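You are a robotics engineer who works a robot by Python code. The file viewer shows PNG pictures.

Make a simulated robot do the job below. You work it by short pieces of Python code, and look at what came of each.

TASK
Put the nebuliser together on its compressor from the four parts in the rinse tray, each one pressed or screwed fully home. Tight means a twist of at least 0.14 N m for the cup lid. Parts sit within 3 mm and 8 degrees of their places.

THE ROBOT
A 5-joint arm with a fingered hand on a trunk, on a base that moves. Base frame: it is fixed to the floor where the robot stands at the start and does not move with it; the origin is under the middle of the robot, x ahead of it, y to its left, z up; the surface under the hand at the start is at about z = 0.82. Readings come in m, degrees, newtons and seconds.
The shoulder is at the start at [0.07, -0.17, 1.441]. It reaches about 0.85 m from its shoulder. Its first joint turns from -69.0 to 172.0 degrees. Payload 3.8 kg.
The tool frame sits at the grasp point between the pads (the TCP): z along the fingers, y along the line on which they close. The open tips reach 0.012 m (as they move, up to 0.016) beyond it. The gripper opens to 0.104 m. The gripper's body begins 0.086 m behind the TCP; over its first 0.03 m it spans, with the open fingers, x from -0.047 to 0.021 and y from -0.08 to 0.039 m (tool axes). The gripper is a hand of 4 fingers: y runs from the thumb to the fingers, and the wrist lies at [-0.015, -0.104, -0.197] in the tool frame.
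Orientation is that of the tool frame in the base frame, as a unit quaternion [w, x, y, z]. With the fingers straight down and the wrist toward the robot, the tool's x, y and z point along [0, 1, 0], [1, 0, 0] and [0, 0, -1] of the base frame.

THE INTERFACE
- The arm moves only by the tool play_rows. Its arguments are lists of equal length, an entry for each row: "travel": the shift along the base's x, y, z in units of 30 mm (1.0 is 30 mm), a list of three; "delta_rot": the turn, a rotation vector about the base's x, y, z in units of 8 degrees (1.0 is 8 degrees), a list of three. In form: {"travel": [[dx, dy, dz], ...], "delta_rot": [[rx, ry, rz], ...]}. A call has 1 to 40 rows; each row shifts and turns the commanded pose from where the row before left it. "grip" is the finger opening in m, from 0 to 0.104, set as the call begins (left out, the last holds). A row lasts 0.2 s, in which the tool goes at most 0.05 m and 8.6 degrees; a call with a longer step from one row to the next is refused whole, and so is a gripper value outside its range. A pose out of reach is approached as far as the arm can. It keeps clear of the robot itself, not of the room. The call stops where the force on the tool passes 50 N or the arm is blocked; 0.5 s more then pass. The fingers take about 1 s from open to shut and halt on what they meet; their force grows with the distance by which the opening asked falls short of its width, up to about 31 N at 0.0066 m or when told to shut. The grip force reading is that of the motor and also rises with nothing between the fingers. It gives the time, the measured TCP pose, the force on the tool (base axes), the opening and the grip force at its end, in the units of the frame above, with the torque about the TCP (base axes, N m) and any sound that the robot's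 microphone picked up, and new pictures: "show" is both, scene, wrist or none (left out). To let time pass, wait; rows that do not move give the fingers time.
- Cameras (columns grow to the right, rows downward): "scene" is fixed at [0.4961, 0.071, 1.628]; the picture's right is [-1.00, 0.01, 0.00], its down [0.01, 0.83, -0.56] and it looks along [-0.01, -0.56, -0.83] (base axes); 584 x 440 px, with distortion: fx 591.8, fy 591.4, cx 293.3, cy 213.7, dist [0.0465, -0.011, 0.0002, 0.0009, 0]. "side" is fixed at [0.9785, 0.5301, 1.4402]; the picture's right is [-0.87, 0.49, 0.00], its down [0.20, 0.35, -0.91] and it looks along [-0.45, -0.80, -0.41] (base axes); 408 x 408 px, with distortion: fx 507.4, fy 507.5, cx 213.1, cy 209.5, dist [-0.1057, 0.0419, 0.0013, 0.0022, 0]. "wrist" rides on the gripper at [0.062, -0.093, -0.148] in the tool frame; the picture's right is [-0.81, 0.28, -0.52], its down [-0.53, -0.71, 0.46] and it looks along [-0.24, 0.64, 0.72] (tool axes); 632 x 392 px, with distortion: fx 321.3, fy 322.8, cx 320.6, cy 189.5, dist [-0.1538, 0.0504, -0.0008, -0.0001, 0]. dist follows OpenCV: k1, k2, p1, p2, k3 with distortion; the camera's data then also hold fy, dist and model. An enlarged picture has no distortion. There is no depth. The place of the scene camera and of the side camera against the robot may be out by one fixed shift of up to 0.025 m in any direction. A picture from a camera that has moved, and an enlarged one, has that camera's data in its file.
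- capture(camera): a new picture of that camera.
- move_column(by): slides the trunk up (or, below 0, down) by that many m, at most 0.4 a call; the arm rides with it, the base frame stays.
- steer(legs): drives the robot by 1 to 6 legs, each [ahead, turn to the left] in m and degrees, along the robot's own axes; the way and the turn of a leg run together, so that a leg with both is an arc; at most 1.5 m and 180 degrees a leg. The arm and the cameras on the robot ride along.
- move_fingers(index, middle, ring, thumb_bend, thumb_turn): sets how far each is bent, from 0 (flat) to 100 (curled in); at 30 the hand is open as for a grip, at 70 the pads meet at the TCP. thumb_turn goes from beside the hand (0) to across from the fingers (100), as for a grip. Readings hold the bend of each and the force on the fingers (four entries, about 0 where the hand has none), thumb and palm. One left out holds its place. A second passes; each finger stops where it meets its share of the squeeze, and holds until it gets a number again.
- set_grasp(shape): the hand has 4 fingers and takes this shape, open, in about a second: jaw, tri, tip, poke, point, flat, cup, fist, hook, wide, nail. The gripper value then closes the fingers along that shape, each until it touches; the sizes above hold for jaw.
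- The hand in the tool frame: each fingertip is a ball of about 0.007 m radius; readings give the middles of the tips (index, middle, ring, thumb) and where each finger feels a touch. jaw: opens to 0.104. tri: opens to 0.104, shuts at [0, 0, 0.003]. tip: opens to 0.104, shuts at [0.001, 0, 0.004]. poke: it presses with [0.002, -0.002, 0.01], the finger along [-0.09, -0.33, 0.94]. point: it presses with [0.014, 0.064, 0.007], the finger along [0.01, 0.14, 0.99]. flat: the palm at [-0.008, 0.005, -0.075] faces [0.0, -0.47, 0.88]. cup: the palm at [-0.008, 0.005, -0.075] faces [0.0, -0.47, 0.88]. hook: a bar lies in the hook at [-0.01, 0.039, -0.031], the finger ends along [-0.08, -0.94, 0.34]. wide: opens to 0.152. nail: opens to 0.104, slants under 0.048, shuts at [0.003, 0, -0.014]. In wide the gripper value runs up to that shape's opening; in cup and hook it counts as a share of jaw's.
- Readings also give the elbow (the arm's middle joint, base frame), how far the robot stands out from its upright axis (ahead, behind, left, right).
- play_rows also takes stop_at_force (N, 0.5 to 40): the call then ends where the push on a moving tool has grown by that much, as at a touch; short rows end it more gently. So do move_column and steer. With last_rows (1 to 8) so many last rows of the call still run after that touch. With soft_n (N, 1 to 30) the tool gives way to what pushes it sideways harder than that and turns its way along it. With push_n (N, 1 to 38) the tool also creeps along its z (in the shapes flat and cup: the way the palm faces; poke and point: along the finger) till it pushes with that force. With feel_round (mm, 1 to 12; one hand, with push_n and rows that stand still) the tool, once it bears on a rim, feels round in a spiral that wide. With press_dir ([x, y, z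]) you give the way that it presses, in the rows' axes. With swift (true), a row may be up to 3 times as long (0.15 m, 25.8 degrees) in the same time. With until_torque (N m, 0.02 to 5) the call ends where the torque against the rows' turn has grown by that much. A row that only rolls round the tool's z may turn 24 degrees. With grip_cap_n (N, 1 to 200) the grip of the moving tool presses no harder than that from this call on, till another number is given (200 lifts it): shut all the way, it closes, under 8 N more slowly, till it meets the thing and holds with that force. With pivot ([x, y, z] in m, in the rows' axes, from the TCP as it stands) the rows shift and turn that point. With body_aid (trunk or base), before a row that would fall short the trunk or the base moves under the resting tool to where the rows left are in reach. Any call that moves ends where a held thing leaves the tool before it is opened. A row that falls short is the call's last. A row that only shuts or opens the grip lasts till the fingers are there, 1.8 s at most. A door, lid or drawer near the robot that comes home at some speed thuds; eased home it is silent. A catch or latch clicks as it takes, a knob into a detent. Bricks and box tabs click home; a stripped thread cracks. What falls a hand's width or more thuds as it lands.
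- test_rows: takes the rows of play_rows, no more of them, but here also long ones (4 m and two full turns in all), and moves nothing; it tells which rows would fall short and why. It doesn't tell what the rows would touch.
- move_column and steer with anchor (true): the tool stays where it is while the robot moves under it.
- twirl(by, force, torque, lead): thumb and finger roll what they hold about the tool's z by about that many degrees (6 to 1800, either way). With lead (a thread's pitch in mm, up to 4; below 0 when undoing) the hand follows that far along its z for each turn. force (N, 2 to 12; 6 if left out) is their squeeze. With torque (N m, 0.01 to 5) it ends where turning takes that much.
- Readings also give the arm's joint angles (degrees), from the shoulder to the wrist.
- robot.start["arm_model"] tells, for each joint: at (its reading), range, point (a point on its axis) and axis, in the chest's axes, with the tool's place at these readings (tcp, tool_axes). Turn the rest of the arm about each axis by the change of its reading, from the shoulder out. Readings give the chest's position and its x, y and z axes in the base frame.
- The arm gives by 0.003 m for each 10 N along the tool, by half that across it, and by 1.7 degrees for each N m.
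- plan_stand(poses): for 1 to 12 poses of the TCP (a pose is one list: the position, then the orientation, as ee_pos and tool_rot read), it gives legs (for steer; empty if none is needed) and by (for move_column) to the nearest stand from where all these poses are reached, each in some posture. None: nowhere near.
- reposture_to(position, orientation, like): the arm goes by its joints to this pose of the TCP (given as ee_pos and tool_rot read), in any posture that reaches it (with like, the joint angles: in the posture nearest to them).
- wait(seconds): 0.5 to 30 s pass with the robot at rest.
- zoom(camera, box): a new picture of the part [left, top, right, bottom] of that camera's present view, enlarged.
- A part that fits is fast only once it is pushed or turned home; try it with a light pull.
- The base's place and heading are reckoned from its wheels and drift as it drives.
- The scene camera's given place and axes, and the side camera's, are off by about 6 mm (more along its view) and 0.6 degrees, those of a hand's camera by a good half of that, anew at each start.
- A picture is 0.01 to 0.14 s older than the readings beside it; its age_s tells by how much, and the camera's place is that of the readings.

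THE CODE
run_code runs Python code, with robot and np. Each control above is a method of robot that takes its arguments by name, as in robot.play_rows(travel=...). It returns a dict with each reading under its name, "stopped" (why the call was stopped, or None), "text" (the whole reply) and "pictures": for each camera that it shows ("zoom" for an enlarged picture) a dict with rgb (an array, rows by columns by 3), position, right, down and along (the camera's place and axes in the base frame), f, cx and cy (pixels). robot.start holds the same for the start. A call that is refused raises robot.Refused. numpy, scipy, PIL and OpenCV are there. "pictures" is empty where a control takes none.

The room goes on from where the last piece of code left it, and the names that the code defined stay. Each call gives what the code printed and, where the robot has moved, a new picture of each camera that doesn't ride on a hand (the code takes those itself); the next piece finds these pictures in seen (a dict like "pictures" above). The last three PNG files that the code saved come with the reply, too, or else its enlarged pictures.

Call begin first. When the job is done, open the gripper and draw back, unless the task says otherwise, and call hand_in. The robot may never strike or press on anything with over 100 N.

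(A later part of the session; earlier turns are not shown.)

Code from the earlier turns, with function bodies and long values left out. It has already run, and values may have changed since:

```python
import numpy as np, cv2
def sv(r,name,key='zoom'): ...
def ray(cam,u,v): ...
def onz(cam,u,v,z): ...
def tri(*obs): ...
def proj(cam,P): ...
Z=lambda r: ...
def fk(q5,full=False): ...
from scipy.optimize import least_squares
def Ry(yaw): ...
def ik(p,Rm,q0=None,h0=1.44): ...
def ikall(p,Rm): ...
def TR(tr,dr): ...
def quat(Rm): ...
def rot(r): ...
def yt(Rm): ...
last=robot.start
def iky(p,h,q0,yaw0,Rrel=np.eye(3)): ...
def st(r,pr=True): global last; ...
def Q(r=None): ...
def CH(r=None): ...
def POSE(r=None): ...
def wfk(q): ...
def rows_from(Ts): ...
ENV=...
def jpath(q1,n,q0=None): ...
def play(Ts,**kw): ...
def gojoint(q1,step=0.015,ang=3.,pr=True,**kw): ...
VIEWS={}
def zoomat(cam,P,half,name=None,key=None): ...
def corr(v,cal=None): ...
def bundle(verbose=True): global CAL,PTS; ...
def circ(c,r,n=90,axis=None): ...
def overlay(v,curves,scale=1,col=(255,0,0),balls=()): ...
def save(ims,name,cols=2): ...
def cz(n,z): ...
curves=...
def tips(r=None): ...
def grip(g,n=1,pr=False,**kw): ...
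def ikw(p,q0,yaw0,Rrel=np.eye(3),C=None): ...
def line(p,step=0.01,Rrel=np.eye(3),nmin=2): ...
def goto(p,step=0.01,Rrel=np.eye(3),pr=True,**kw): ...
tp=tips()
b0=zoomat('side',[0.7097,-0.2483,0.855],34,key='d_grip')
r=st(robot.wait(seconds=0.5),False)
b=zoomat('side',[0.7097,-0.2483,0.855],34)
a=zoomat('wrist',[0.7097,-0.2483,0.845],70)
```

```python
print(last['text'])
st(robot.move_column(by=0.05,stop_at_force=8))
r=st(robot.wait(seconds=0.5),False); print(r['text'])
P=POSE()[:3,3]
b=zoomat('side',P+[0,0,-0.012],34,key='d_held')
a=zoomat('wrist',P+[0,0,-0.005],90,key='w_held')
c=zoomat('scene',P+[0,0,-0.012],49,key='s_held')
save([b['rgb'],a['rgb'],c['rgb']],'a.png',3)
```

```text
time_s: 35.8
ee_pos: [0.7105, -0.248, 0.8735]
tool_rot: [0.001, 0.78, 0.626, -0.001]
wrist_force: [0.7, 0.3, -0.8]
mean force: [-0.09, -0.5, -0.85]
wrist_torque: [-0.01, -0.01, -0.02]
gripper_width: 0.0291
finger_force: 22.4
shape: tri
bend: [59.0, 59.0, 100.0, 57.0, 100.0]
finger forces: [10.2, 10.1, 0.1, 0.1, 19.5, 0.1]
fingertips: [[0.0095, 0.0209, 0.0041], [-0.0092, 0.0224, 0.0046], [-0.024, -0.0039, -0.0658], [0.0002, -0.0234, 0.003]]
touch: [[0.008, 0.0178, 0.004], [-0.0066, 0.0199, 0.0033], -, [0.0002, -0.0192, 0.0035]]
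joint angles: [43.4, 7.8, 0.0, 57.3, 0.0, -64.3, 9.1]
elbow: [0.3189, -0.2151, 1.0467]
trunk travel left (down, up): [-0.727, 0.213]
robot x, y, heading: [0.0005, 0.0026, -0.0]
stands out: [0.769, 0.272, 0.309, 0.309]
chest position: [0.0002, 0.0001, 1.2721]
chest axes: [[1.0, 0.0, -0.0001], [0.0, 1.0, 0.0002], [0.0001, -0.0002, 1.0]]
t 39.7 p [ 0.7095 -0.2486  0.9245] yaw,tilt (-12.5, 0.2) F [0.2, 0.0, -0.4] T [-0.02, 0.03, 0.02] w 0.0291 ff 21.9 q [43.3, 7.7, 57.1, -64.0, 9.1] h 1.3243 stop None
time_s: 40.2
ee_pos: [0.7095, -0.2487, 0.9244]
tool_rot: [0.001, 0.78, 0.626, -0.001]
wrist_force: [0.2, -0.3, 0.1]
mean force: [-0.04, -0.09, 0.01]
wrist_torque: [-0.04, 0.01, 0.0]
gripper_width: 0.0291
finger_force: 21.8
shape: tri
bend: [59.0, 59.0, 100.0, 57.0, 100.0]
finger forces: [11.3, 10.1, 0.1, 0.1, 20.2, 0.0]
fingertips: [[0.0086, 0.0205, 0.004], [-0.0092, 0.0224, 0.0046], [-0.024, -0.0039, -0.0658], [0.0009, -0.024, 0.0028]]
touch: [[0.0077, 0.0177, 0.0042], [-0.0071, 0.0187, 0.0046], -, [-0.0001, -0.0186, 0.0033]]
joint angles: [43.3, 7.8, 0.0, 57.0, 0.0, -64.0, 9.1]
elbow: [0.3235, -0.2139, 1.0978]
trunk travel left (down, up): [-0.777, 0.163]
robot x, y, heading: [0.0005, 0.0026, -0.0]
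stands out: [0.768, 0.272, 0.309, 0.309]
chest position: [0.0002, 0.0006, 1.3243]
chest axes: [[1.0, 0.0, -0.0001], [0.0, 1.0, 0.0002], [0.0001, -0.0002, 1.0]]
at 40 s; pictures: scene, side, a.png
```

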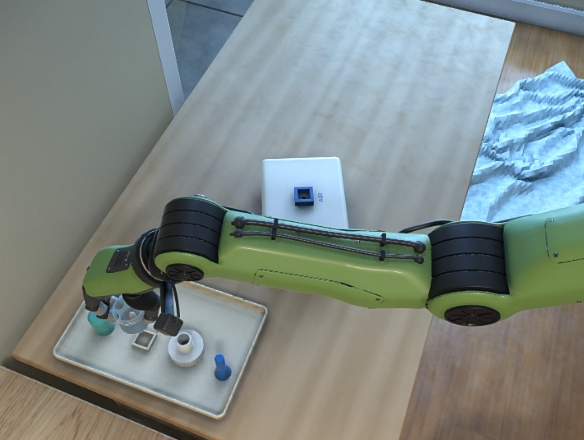

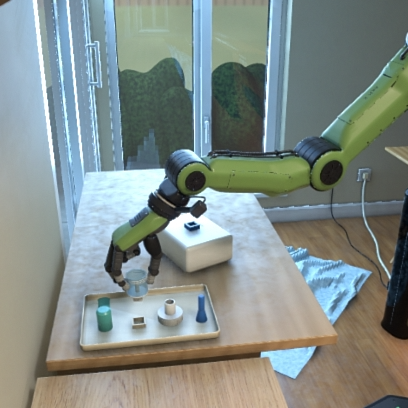

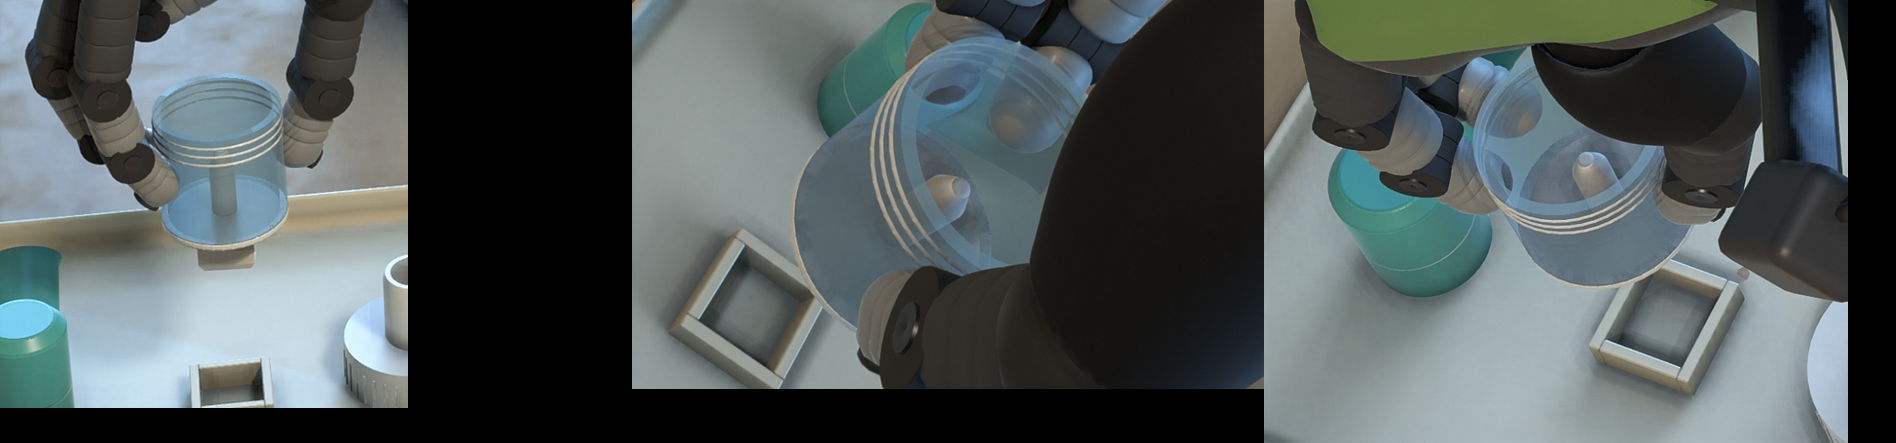

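```python
from scipy.ndimage import map_coordinates, gaussian_filter
def axis_of(x): 
    a=np.array([x[3],x[4],1.]); return a/np.linalg.norm(a)
def model_curves(x,model,n=120):
    a=axis_of(x); return [circ(x[:3]+a*h,r,n,a) for h,r,*_ in model]
def fit(x0,model,views,free=(0,1,2,3,4),ws=(8,5,3,3,2,2),pts=(),thr=2.0,n=120,verbose=True):
    """model: (height,radius,side) side: 0 all, +1 half facing the camera, -1 far half"""
    x=np.array(x0,float); free=list(free)
    cs=[corr(v) for v in views]; ims=[gaussian_filter(v['rgb'].astype(float),(0.8,0.8,0)) for v in views]
    for w in ws:
        obs=[]
        for vi,(c,im) in enumerate(zip(cs,ims)):
            for ci,P in enumerate(model_curves(x,model,n)):
                side=model[ci][2] if len(model[ci])>2 else 0
                uv=proj(c,P); t=np.gradient(uv,axis=0); nn=np.stack([t[:,1],-t[:,0]],1); nn/=np.linalg.norm(nn,axis=1)[:,None]
                cen=P[:-1].mean(0); tc=c['position']-cen; a=axis_of(x); tc-=a*(tc@a); tc/=np.linalg.norm(tc); fac=(P-cen)@tc/model[ci][1]
                s=np.arange(-w-1,w+1.01,0.25)
                for i in range(n-1):
                    if side and fac[i]*side<0.1: continue
                    q=uv[i]+s[:,None]*nn[i]
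                    if q.min()<1 or q[:,0].max()>im.shape[1]-2 or q[:,1].max()>im.shape[0]-2: continue
                    pr=np.stack([map_coordinates(im[...,k],[q[:,1],q[:,0]],order=1) for k in range(3)],1)
                    if pr.max(1).min()<45 and not (len(model[ci])>3): continue
                    g=np.linalg.norm(pr[8:]-pr[:-8],axis=1)/2; sm=s[4:-4]
                    j=np.argmax(g*np.exp(-0.5*(sm/(1.2*w))**2))
                    if g[j]<thr or j in(0,len(g)-1): continue
                    obs.append((vi,ci,i,uv[i]+sm[j]*nn[i],nn[i]))
        def res(y):
            xx=x.copy(); xx[free]=y; C=model_curves(xx,model,n); UV=[[proj(c,P) for P in C] for c in cs]
            o=[(UV[vi][ci][i]-q)@nn for vi,ci,i,q,nn in obs]
            for vi,h,u,v in pts:
                e=proj(cs[vi],xx[:3]+axis_of(xx)*h)[0]-[u,v]; o+=list(e)*10
            return np.array(o)
        s=least_squares(res,x[free],loss='cauchy',f_scale=max(0.7,w/4),x_scale=np.array([1e-3,1e-3,1e-3,.03,.03])[free]); x[free]=s.x
    if verbose: print('fit',x[:3],'tilt deg',np.degrees(x[3:5]).round(2),'n',len(obs),'med',np.median(np.abs(s.fun)).round(2))
    return x
def crop(im,v,P,half,scale):
    u,vv=((proj(corr(v),P)[0]+.5)*scale).astype(int); H,W=im.shape[:2]
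    u=int(np.clip(u,half,max(half,W-half)));vv=int(np.clip(vv,half,max(half,H-half))); return im[vv-half:vv+half,u-half:u+half]
def show(views,curves,P,name,half=300,scale=2,cols=3,balls=()):
    save([crop(overlay(v,curves,scale,balls=balls),v,P,half,scale) for v in views],name,cols)
# cup frame: origin on the axis at the top rim
CUP=[(0,0.0200,-1),(0,0.018,0),(-0.038,0.0200,1)]
vs=[VIEWS[k] for k in ('w2cup','w3','s1','d6')]
xc=fit([0.7097,-0.2483,0.880,0,0],CUP,vs)
show(vs,model_curves(xc,CUP),xc[:3]-[0,0,.02],'a.png',350,2,2)
vs=[VIEWS[k] for k in ('w_held','s_held','d_held')]
pn,e=tri((corr(vs[0]),960-632,186),(corr(vs[1]),1586-1264,159),(corr(vs[2]),222,150)); print(pn,e)
xh=fit(np.r_[pn+[0,0,0.0133],0,0],CUP,vs,ws=(12,8,5,3,3,2,2))
show(vs,model_curves(xh,CUP),xh[:3]-[0,0,.02],'b.png',320,2,3)
print(POSE()[:3,3])
```

```text
fit [ 0.7089 -0.2465  0.8811] tilt deg [-1.48  3.21] n 689 med 0.72
[ 0.7083 -0.2464  0.9258] [0.0005, 0.0002, 0.0006]
fit [ 0.7087 -0.2444  0.9406] tilt deg [-0.73  5.46] n 438 med 0.65
[ 0.7095 -0.2487  0.9244]
at 40 s; pictures: a.png, b.png
```

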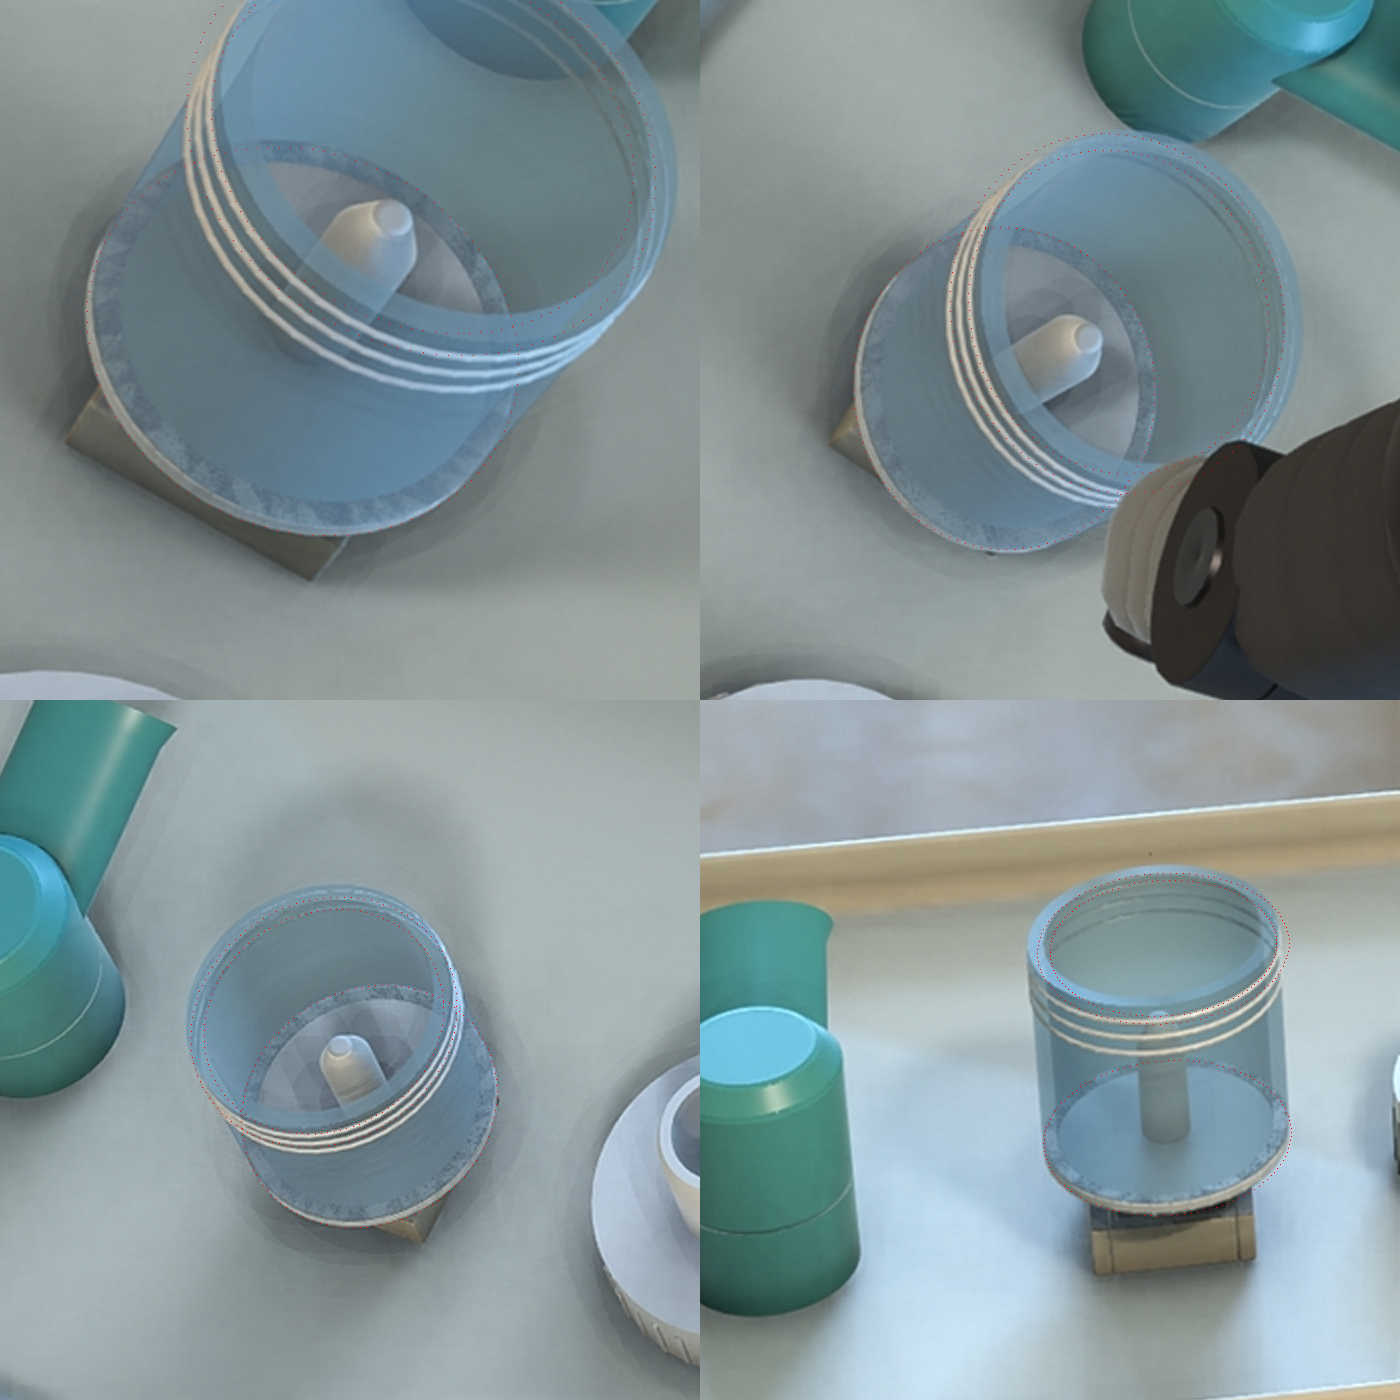

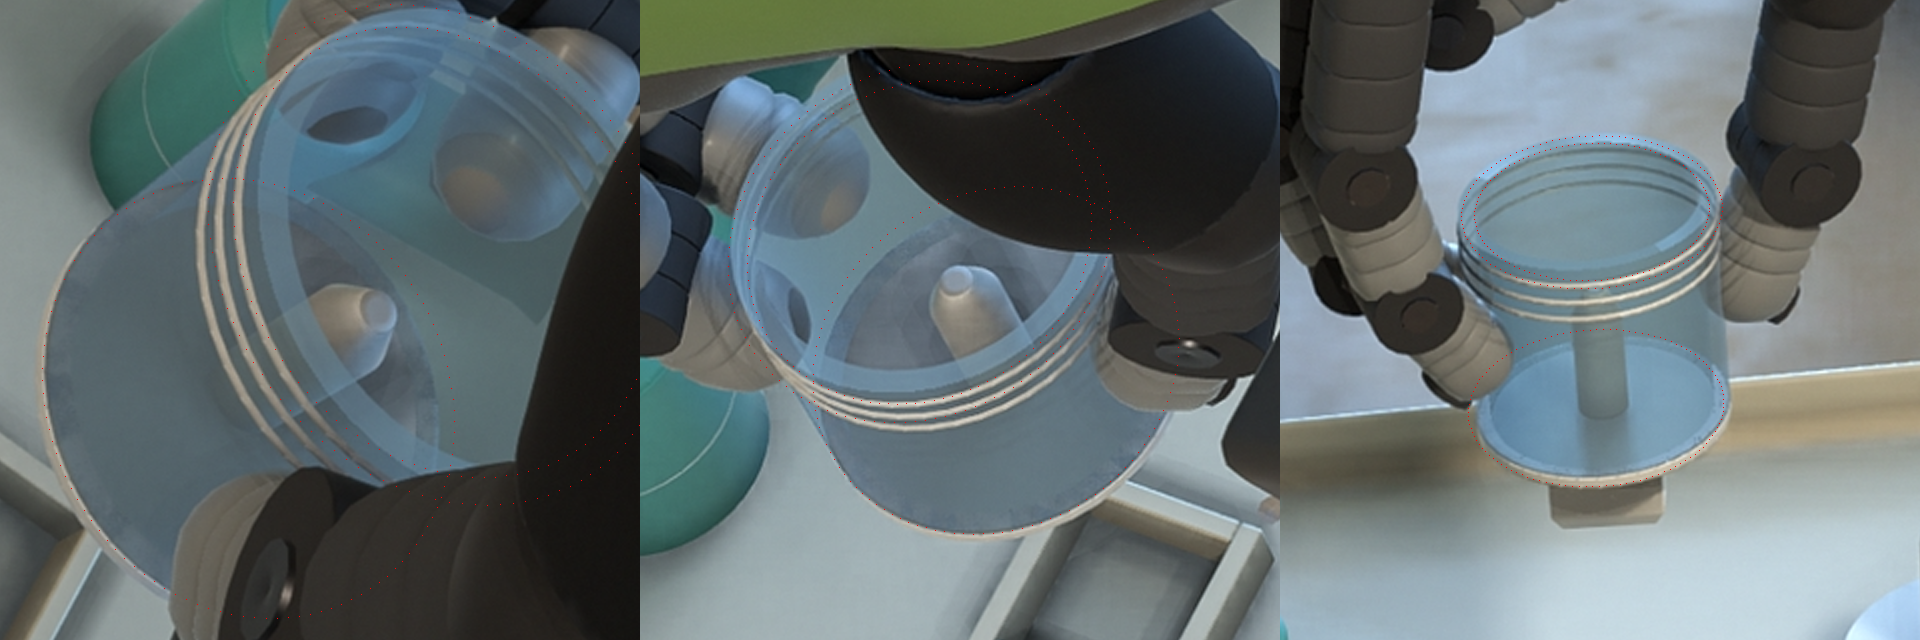

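```python
def fit(x0,model,views,free=(0,1,2,3,4),ws=(8,5,3,3,2,2),pts=(),thr=2.0,n=120,verbose=True,dims=False,dark=45):
    """model rows: [height,radius,side,kind] kind 'e' edge,'r' bright ridge, 'b' edge that gets darker outward, 'l' lighter outward"""
    x=np.array(x0,float); free=list(free); model=[list(m) for m in model]
    cs=[corr(v) for v in views]; ims=[gaussian_filter(v['rgb'].astype(float),(0.8,0.8,0)) for v in views]
    for w in ws:
        obs=[]
        for vi,(c,im) in enumerate(zip(cs,ims)):
            for ci,P in enumerate(model_curves(x,model,n)):
                side=model[ci][2]; kind=model[ci][3]
                uv=proj(c,P); t=np.gradient(uv,axis=0); nn=np.stack([t[:,1],-t[:,0]],1); nn/=np.linalg.norm(nn,axis=1)[:,None]
                if np.mean(np.sum(nn*(uv-uv.mean(0)),1))<0: nn=-nn
                cen=P[:-1].mean(0); tc=c['position']-cen; a=axis_of(x); tc-=a*(tc@a); tc/=np.linalg.norm(tc); fac=(P-cen)@tc/model[ci][1]
                s=np.arange(-w-3,w+3.01,0.25)
                for i in range(n-1):
                    if side and fac[i]*side<0.15: continue
                    q=uv[i]+s[:,None]*nn[i]
                    if q.min()<1 or q[:,0].max()>im.shape[1]-2 or q[:,1].max()>im.shape[0]-2: continue
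                    pr=np.stack([map_coordinates(im[...,k],[q[:,1],q[:,0]],order=1) for k in range(3)],1)
                    if pr.max(1).min()<dark: continue
                    sm=s[12:-12]
                    if kind=='r': rr=pr[:,0]; g=rr[12:-12]-np.maximum(rr[:-24],rr[24:])*.5-(rr[:-24]+rr[24:])*.25
                    elif kind=='e': g=np.linalg.norm(pr[16:-8]-pr[8:-16],axis=1)/2
                    else: g=(pr[16:-8]-pr[8:-16]).sum(1)/3.4*(1 if kind=='l' else -1)
                    j=np.argmax(g*np.exp(-0.5*(sm/(1.2*w))**2))
                    if g[j]<(thr*2 if kind=='r' else thr) or j in(0,len(g)-1): continue
                    obs.append((vi,ci,i,uv[i]+sm[j]*nn[i],nn[i]))
        nf=len(free); m0=np.array([m[:2] for m in model],float)
        def res(y):
            xx=x.copy(); xx[free]=y[:nf]; mm=y[nf:].reshape(-1,2) if dims else m0
            C=model_curves(xx,mm,n); UV=[[proj(c,P) for P in C] for c in cs]
            o=[(UV[vi][ci][i]-q)@nn for vi,ci,i,q,nn in obs]
            for vi,h,u,v in pts:
                e=proj(cs[vi],xx[:3]+axis_of(xx)*h)[0]-[u,v]; o+=list(e)*10
            if dims: o+=list(((mm-m0)/0.002).ravel())
            return np.array(o)
        y0=np.r_[x[free],m0.ravel()] if dims else x[free]
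        s=least_squares(res,y0,loss='cauchy',f_scale=max(0.7,w/4),x_scale=np.r_[np.array([1e-3,1e-3,1e-3,.03,.03])[free],[1e-3]*(len(y0)-nf)]); x[free]=s.x[:nf]
        if dims:
            for m,v in zip(model,s.x[nf:].reshape(-1,2)): m[:2]=[round(float(k),5) for k in v]
    if verbose: print('fit',x[:3],'tilt deg',np.degrees(x[3:5]).round(2),'n',len(obs),'med',np.median(np.abs(s.fun)).round(2))
    return (x,model) if dims else x
CUP=[[-0.0022,0.0201,1,'r'],[-0.0049,0.0201,1,'r'],[-0.0076,0.0201,1,'r'],[-0.0375,0.0199,1,'r'],[0,0.0198,-1,'e'],[0,0.0175,1,'e']]
vs=[VIEWS[k] for k in ('w2cup','w3','s1','d6')]
x0=np.array([0.7097,-0.2483,0.880,0,0])
show(vs,model_curves(x0,CUP),x0[:3]-[0,0,.02],'a.png',350,2,2)
```

```text
at 40 s; pictures: a.png
```

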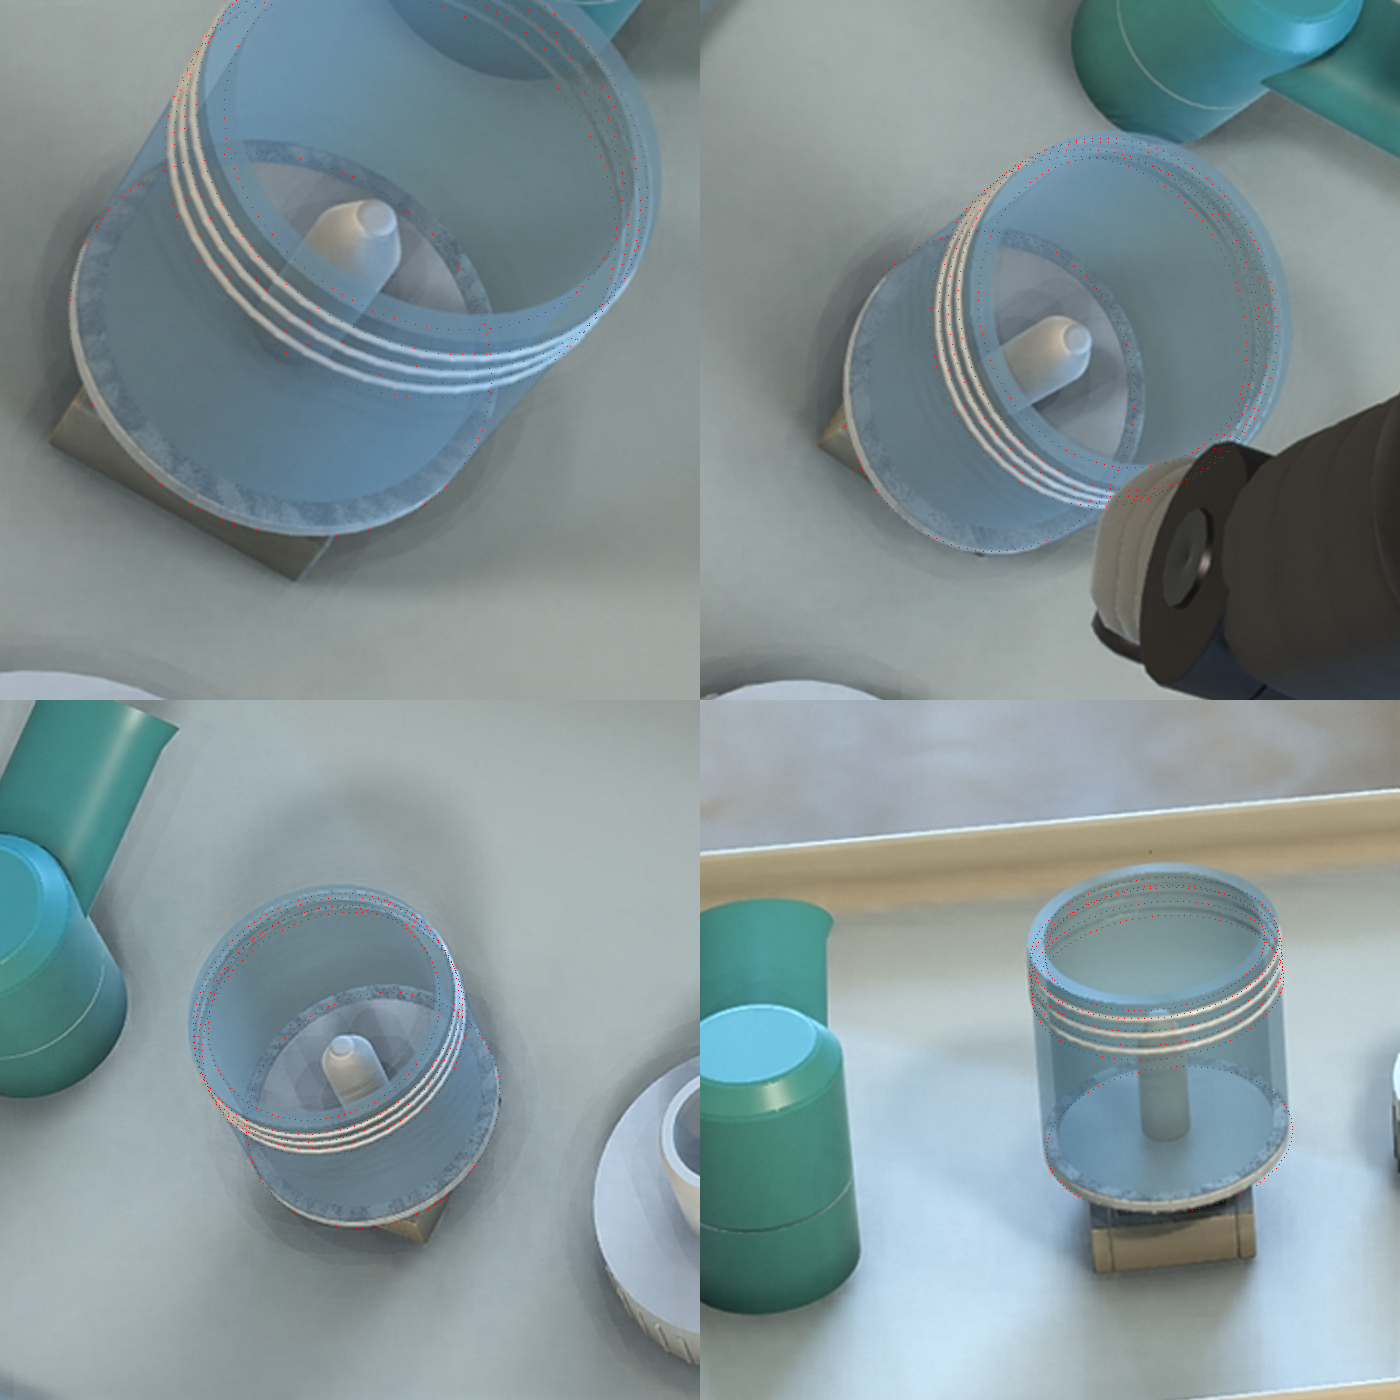

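```python
def vis_curves(x,model,v,n=120):
    c=corr(v); out=[]; a=axis_of(x)
    for m,P in zip(model,model_curves(x,model,n)):
        cen=P[:-1].mean(0); tc=c['position']-cen; tc-=a*(tc@a); tc/=np.linalg.norm(tc); fac=(P-cen)@tc/m[1]
        out.append(P if not m[2] else P[fac*m[2]>0])
    return out
def showm(views,items,P,name,half=300,scale=2,cols=3,extra=[],balls=()):
    save([crop(overlay(v,sum([vis_curves(x,m,v) for x,m in items],[])+extra,scale,balls=balls),v,P,half,scale) for v in views],name,cols)
CUP=[[-0.0032,0.0199,1,'r'],[-0.0060,0.0199,1,'r'],[-0.0089,0.0199,1,'r'],[-0.0388,0.0195,1,'r'],[0,0.0198,-1,'e'],[0,0.0168,1,'e']]
x0=np.array([0.7097,-0.2483,0.8815,0,0])
xc,CUP=fit(x0,CUP,vs,free=(0,1),ws=(3,3,2,2,2),dims=True) if False else fit(x0,CUP,[VIEWS[k] for k in ('w2cup','w3','s1','d6')],free=(0,1),ws=(3,3,2,2,2),dims=True)
print(CUP)
vs=[VIEWS[k] for k in ('w2cup','w3','s1','d6')]
showm(vs,[(xc,CUP)],xc[:3]-[0,0,.02],'a.png',300,2,2)
vs=[VIEWS[k] for k in ('w_held','s_held','d_held')]
xh=fit(np.r_[pn+[0,0.0008,0.0148],0,0.05],CUP,vs,ws=(5,4,3,3,2,2),pts=[(0,-0.0148,328,186),(1,-0.0148,322,159)])
showm(vs,[(xh,CUP)],xh[:3]-[0,0,.02],'b.png',320,2,3)
```

```text
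fit [ 0.7096 -0.2484  0.8815] tilt deg [0. 0.] n 1133 med 0.25
[[-0.0014, 0.02011, 1, 'r'], [-0.00453, 0.02003, 1, 'r'], [-0.00762, 0.01998, 1, 'r'], [-0.03733, 0.01994, 1, 'r'], [-0.00121, 0.02076, -1, 'e'], [0.00129, 0.01743, 1, 'e']]
fit [ 0.7079 -0.2461  0.9398] tilt deg [-1.74  1.93] n 539 med 0.77
at 40 s; pictures: a.png, b.png
```

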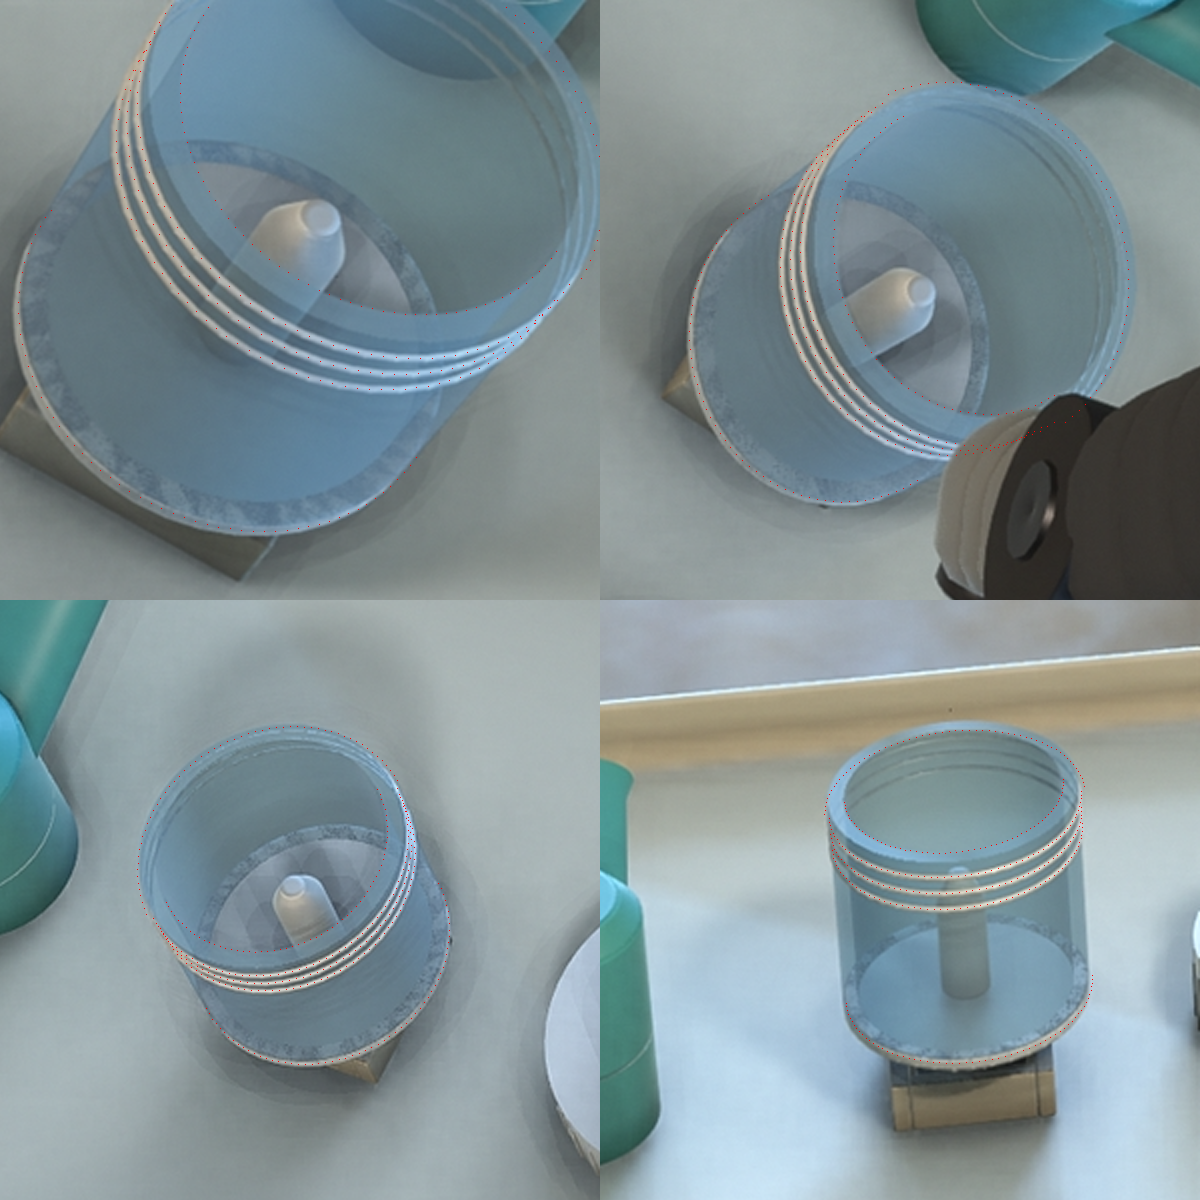

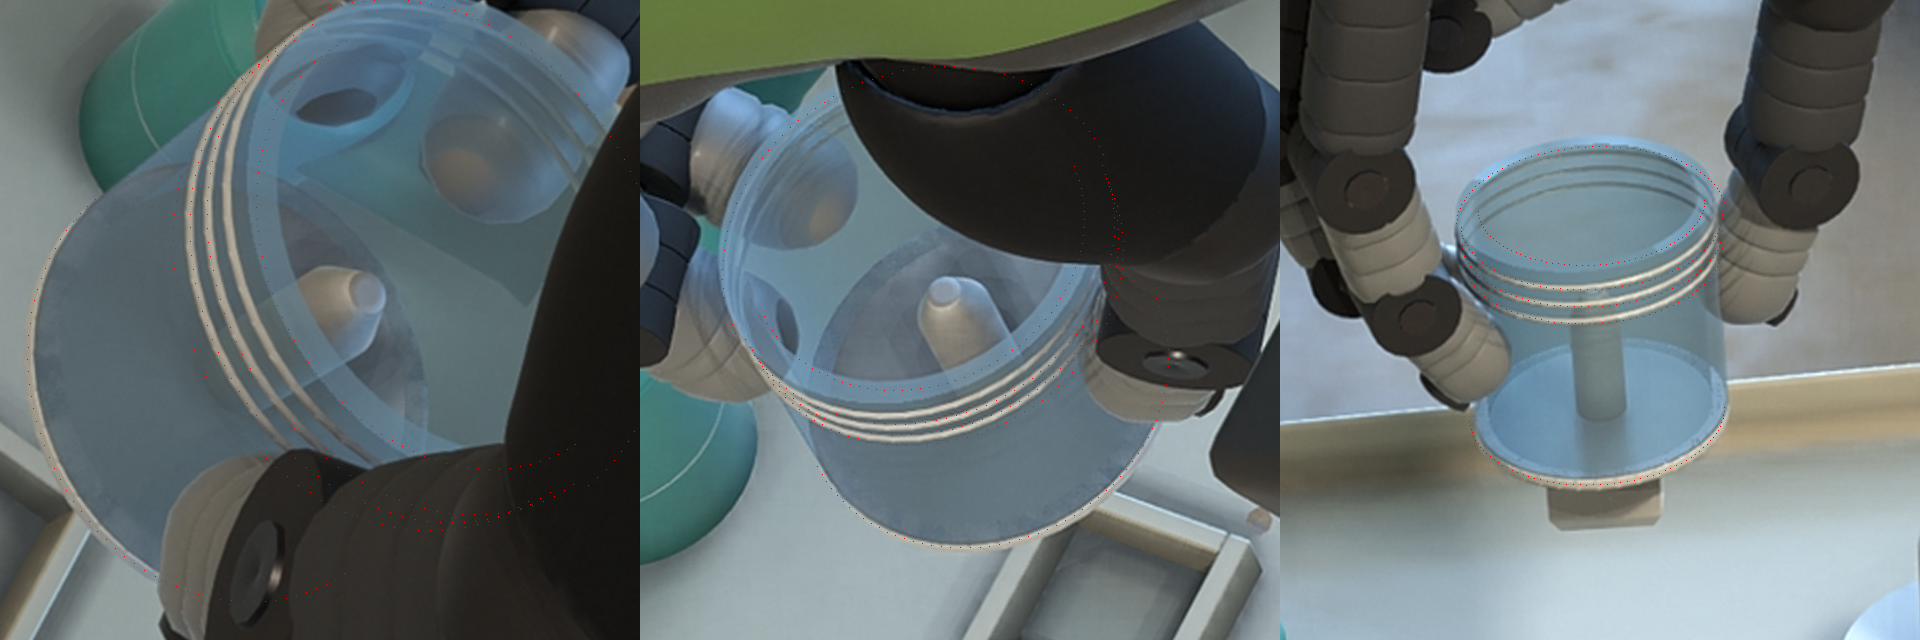

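```python
CUP=[[-0.0027,0.0201,1,'r'],[-0.0058,0.0200,1,'r'],[-0.0089,0.0200,1,'r'],[-0.0386,0.01995,1,'r'],[0,0.0200,-1,'e'],[0,0.0174,1,'e']]
def score(x,model,views,dark=45):
    tot=[]
    for v in views:
        c=corr(v); im=v.setdefault('_g',gaussian_filter(v['rgb'].astype(float),(1,1,0)))
        s=0
        for m,P in zip(model,vis_curves(x,model,v)):
            uv=proj(c,P); t=np.gradient(uv,axis=0); nn=np.stack([t[:,1],-t[:,0]],1); nn/=np.linalg.norm(nn,axis=1)[:,None]+1e-9
            def S(k): q=uv+k*nn; return np.stack([map_coordinates(im[...,j],[q[:,1],q[:,0]],order=1) for j in range(3)],1)
            if m[3]=='r': a,b,cc=S(-3)[:,0],S(0)[:,0],S(3)[:,0]; g=np.clip(b-np.maximum(a,cc),0,20); ok=np.minimum(a,cc)>dark
            else: a,b=S(-1),S(1); g=np.clip(np.linalg.norm(a-b,axis=1),0,15); ok=np.minimum(a.max(1),b.max(1))>dark
            s+=(g*ok).sum()
        tot.append(round(s))
    return tot
res=[]
for tx in (-3,0):
  for ty in (2,4,6,8):
    a=np.radians([tx,ty]); x0=np.r_[pn+np.r_[a,1]*0.0161,a]
    x=fit(x0,CUP,vs,ws=(5,3,2,2),pts=[(0,-0.0161,328,186),(1,-0.0161,322,159)],verbose=False); s=score(x,CUP,vs); res.append((sum(s),x)); print(tx,ty,x[:3],np.degrees(x[3:]).round(1),s)
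xh=max(res,key=lambda t:t[0])[1]
showm(vs,[(xh,CUP)],xh[:3]-[0,0,.02],'b.png',320,2,3)
```

```text
-3 2 [ 0.708  -0.2459  0.9413] [-1.9  2.1] [2042, 1469, 2806]
-3 4 [ 0.708  -0.2458  0.9413] [-1.8  2.2] [2027, 1502, 2798]
-3 6 [ 0.7076 -0.2451  0.9412] [-5.2  6.9] [1334, 1403, 2325]
-3 8 [ 0.7077 -0.2448  0.9412] [-4.5  7.5] [1121, 1359, 2339]
0 2 [ 0.7087 -0.2468  0.9412] [-0.1  0.5] [1399, 3253, 4555]
0 4 [ 0.7081 -0.2458  0.9414] [-1.7  2.3] [1989, 1491, 2799]
0 6 [ 0.7089 -0.2458  0.9403] [1.1 5.8] [961, 1387, 3095]
0 8 [ 0.709 -0.245  0.941] [1.3 7.6] [912, 1274, 3218]
at 40 s; pictures: b.png
```

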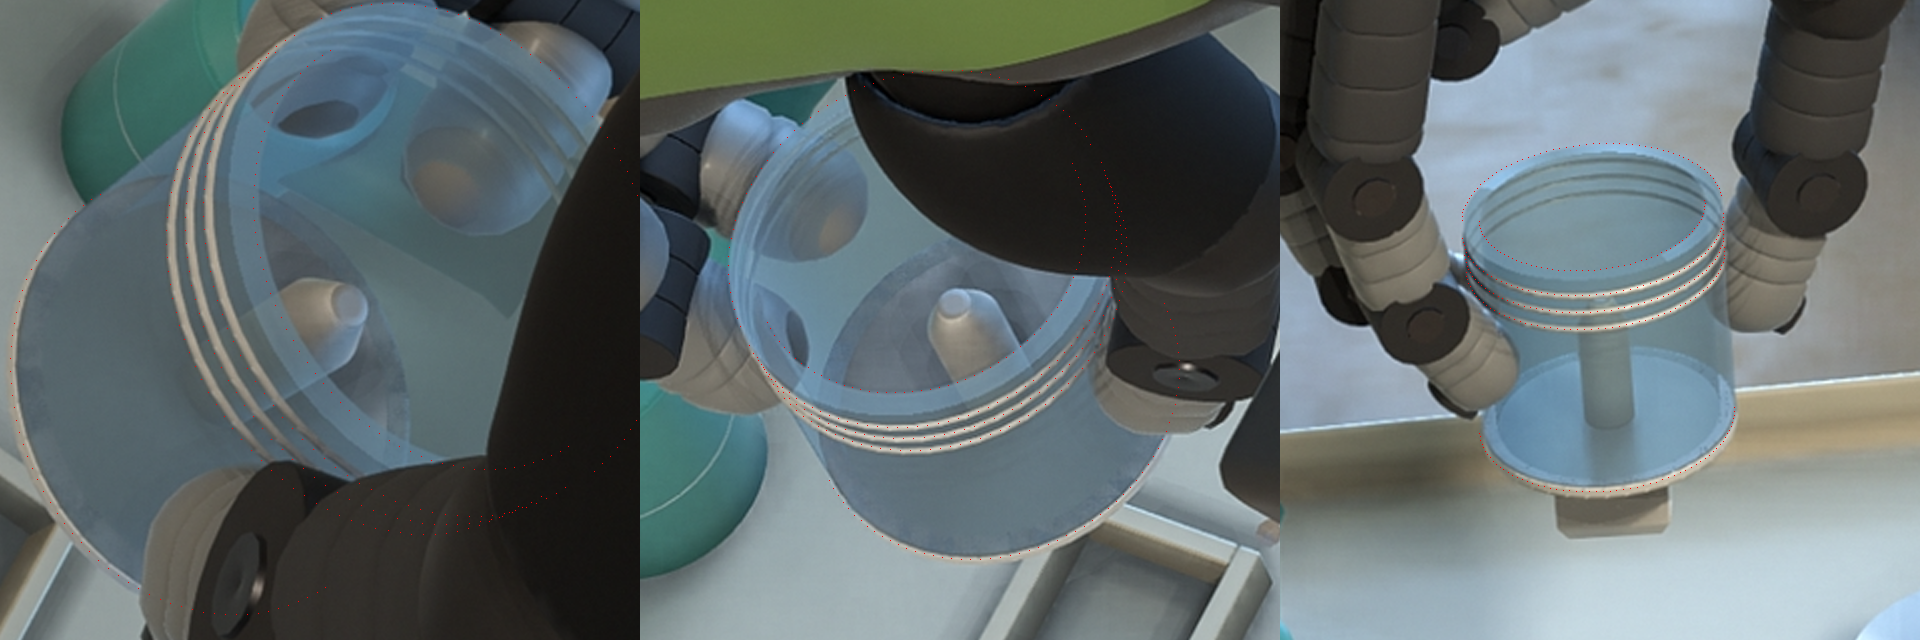

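```python
SOCK=np.mean([PTS[k] for k in('s+-','s--','s-+','s++')],0); print(SOCK)
# holder yaw from its top corners, now in plain view
cw=corr(VIEWS['w_held']); cs_=corr(VIEWS['s_held'])
for c,uv in ((cw,[(107,229),(37,329)]),(cs_,[(326,343),(425,383),(479,284)])):
    P=[onz(c,u,v,0.836) for u,v in uv]; print(P,[np.degrees(np.arctan2(*(b-a)[1::-1])) for a,b in zip(P[:-1],P[1:])])
xs,e=ik(np.r_[SOCK[:2],0.95],Ry(8.8),np.array([-53,113,92,5,103.]),1.3); print(xs,e)
Ts=jpath(xs[:5],15)
for T in Ts: print(T[:3,3],yt(T[:3,:3]),(T@ENV.T)[2].min().round(3),(T@[0,0,.045,1])[2].round(3))
```

```text
[ 0.4839 -0.458   0.9013]
[array([ 0.7259, -0.2398,  0.836 ]), array([ 0.7005, -0.2294,  0.836 ])] [np.float64(157.86383747952874)]
[array([ 0.7259, -0.2411,  0.836 ]), array([ 0.7011, -0.2315,  0.836 ]), array([ 0.6919, -0.2562,  0.836 ])] [np.float64(158.7186663212186), np.float64(-110.48615989382952)]
[-50.8729 114.7916  93.441    2.3844 107.8675   1.2977] 3.290816795381333e-11
[ 0.7103 -0.2479  0.9252] (-12.7, 0.2) 0.913 0.88
[ 0.6805 -0.3333  0.894 ] (-21.4, 3.1) 0.878 0.849
[ 0.6445 -0.4143  0.8762] (-28.4, 7.1) 0.856 0.832
[ 0.6064 -0.4881  0.8722] (-33.4, 11.9) 0.846 0.828
[ 0.5699 -0.5524  0.8811] (-36.4, 16.9) 0.849 0.838
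[ 0.5383 -0.6052  0.9006] (-37.2, 22.0) 0.863 0.859
[ 0.5141 -0.6449  0.9276] (-36.0, 26.6) 0.885 0.887
[ 0.4987 -0.6707  0.958 ] (-32.9, 30.4) 0.911 0.919
[ 0.4919 -0.6822  0.9879] (-28.2, 32.9) 0.939 0.95
[ 0.4927 -0.6797  1.0132] (-22.6, 33.8) 0.963 0.976
[ 0.4985 -0.6642  1.0309] (-16.5, 32.9) 0.982 0.993
[ 0.506  -0.6372  1.0388] (-10.5, 30.0) 0.993 1.0
[ 0.5116 -0.6007  1.0361] (-4.9, 25.2) 0.995 0.995
[ 0.5117 -0.5569  1.0235] (0.0, 18.4) 0.99 0.981
[ 0.5033 -0.5083  1.0026] (4.6, 10.0) 0.979 0.958
[ 0.484  -0.4573  0.9765] (8.8, 0.0) 0.964 0.931
at 40 s; pictures: none, as the robot has not moved
```

```python
xs,e=ik(np.r_[SOCK[:2],0.95],Ry(11.8),np.array([-53,113,92,5,103.]),1.3); print(xs,e)
st(robot.move_column(by=0.14))
Ts=jpath(xs[:5],40); Ts[0]=POSE(); print(min((T@[0,0,.045,1])[2] for T in Ts), TR(*rows_from(Ts)))
r=gojoint(xs[:5])
print(r['text'])
a=zoomat('wrist',SOCK,160,'a.png',key='w6')
```

```text
[-50.3354 114.5377  92.4262   5.3537 105.2773   1.2941] 7.452742909946549e-12
t 42.6 p [ 0.7112 -0.2492  1.0631] yaw,tilt (-12.5, 0.2) F [-0.2, 0.5, 0.7] T [-0.01, -0.01, 0.04] w 0.0286 ff 22.5 q [43.4, 7.8, 56.9, -63.9, 9.1] h 1.4627 stop None
0.9670288241616526 every row is in reach
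t 51.0 p [ 0.4828 -0.4562  1.1203] yaw,tilt (11.9, 0.1) F [0.7, 0.8, -0.5] T [-0.02, -0.01, 0.01] w 0.0299 ff 22.0 q [-50.2, 114.5, 93.0, 4.8, 105.1] h 1.4643 stop None
time_s: 51.0
ee_pos: [0.4828, -0.4562, 1.1203]
tool_rot: [0.001, 0.63, 0.776, 0.0]
wrist_force: [0.7, 0.8, -0.5]
wrist_torque: [-0.02, -0.01, 0.01]
gripper_width: 0.0299
finger_force: 22.0
shape: tri
bend: [60.0, 59.0, 100.0, 57.0, 100.0]
finger forces: [13.0, 13.2, 0.1, 0.0, 22.1, 0.0]
fingertips: [[0.0075, 0.021, 0.0031], [-0.0087, 0.0221, 0.0025], [-0.024, -0.0039, -0.0658], [0.0001, -0.0243, 0.0027]]
touch: [[0.0065, 0.0176, 0.0026], [-0.0076, 0.0193, 0.0048], -, [0.0002, -0.0196, 0.0037]]
joint angles: [-50.2, 114.5, 0.0, 93.0, 0.0, 4.8, 105.1]
elbow: [0.1964, -0.4812, 1.5352]
joints allow a turn about the tool's z of: [0.0, 0.0]
trunk travel left (down, up): [-0.917, 0.023]
robot x, y, heading: [0.0005, 0.0026, -0.0]
stands out: [0.546, 0.272, 0.309, 0.562]
chest position: [0.001, 0.0002, 1.4643]
chest axes: [[1.0, 0.0, -0.0002], [0.0, 1.0, 0.0002], [0.0002, -0.0002, 1.0]]
at 51 s; pictures: scene, side, a.png
```

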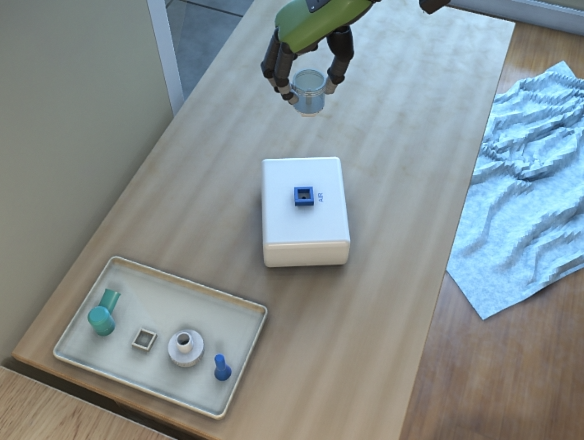

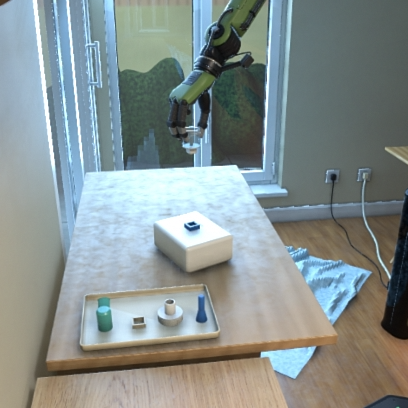

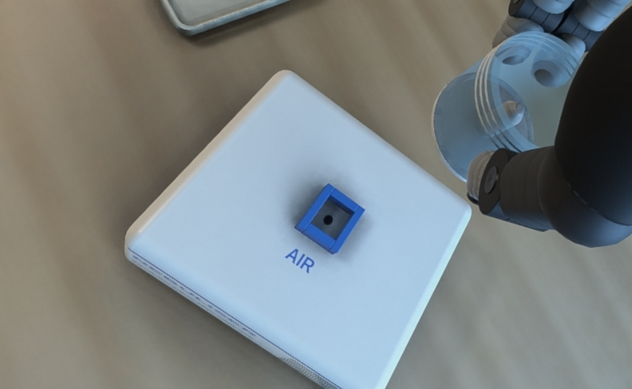

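```python
a=zoomat('wrist',SOCK,53,key='w6s')
P=POSE()[:3,3]
b=zoomat('side',P+[0,0,-0.015],34,key='d6h')
c=zoomat('scene',P+[0,0,-0.015],49,key='s6h')
save([a['rgb'],cv2.resize(b['rgb'][100:350,80:330],None,fx=1.7,fy=1.7,interpolation=cv2.INTER_CUBIC),c['rgb']],'a.png',3)
st(robot.move_column(by=-0.145))
def three(P,tag,hw=90):
    return [zoomat('wrist',P,hw,key='w'+tag),zoomat('scene',P,49,key='s'+tag),zoomat('side',P,34,key='d'+tag)]
vs=three(np.r_[SOCK[:2],0.945],'7',110)
save([v['rgb'] for v in vs],'b.png',3)
```

```text
t 53.2 p [ 0.4841 -0.4579  0.9761] yaw,tilt (11.6, 0.3) F [0.7, 0.9, -1.0] T [-0.01, 0.0, 0.01] w 0.0299 ff 21.8 q [-50.0, 114.4, 93.0, 4.8, 105.3] h 1.3192 stop None
at 53 s; pictures: scene, side, a.png, b.png
```

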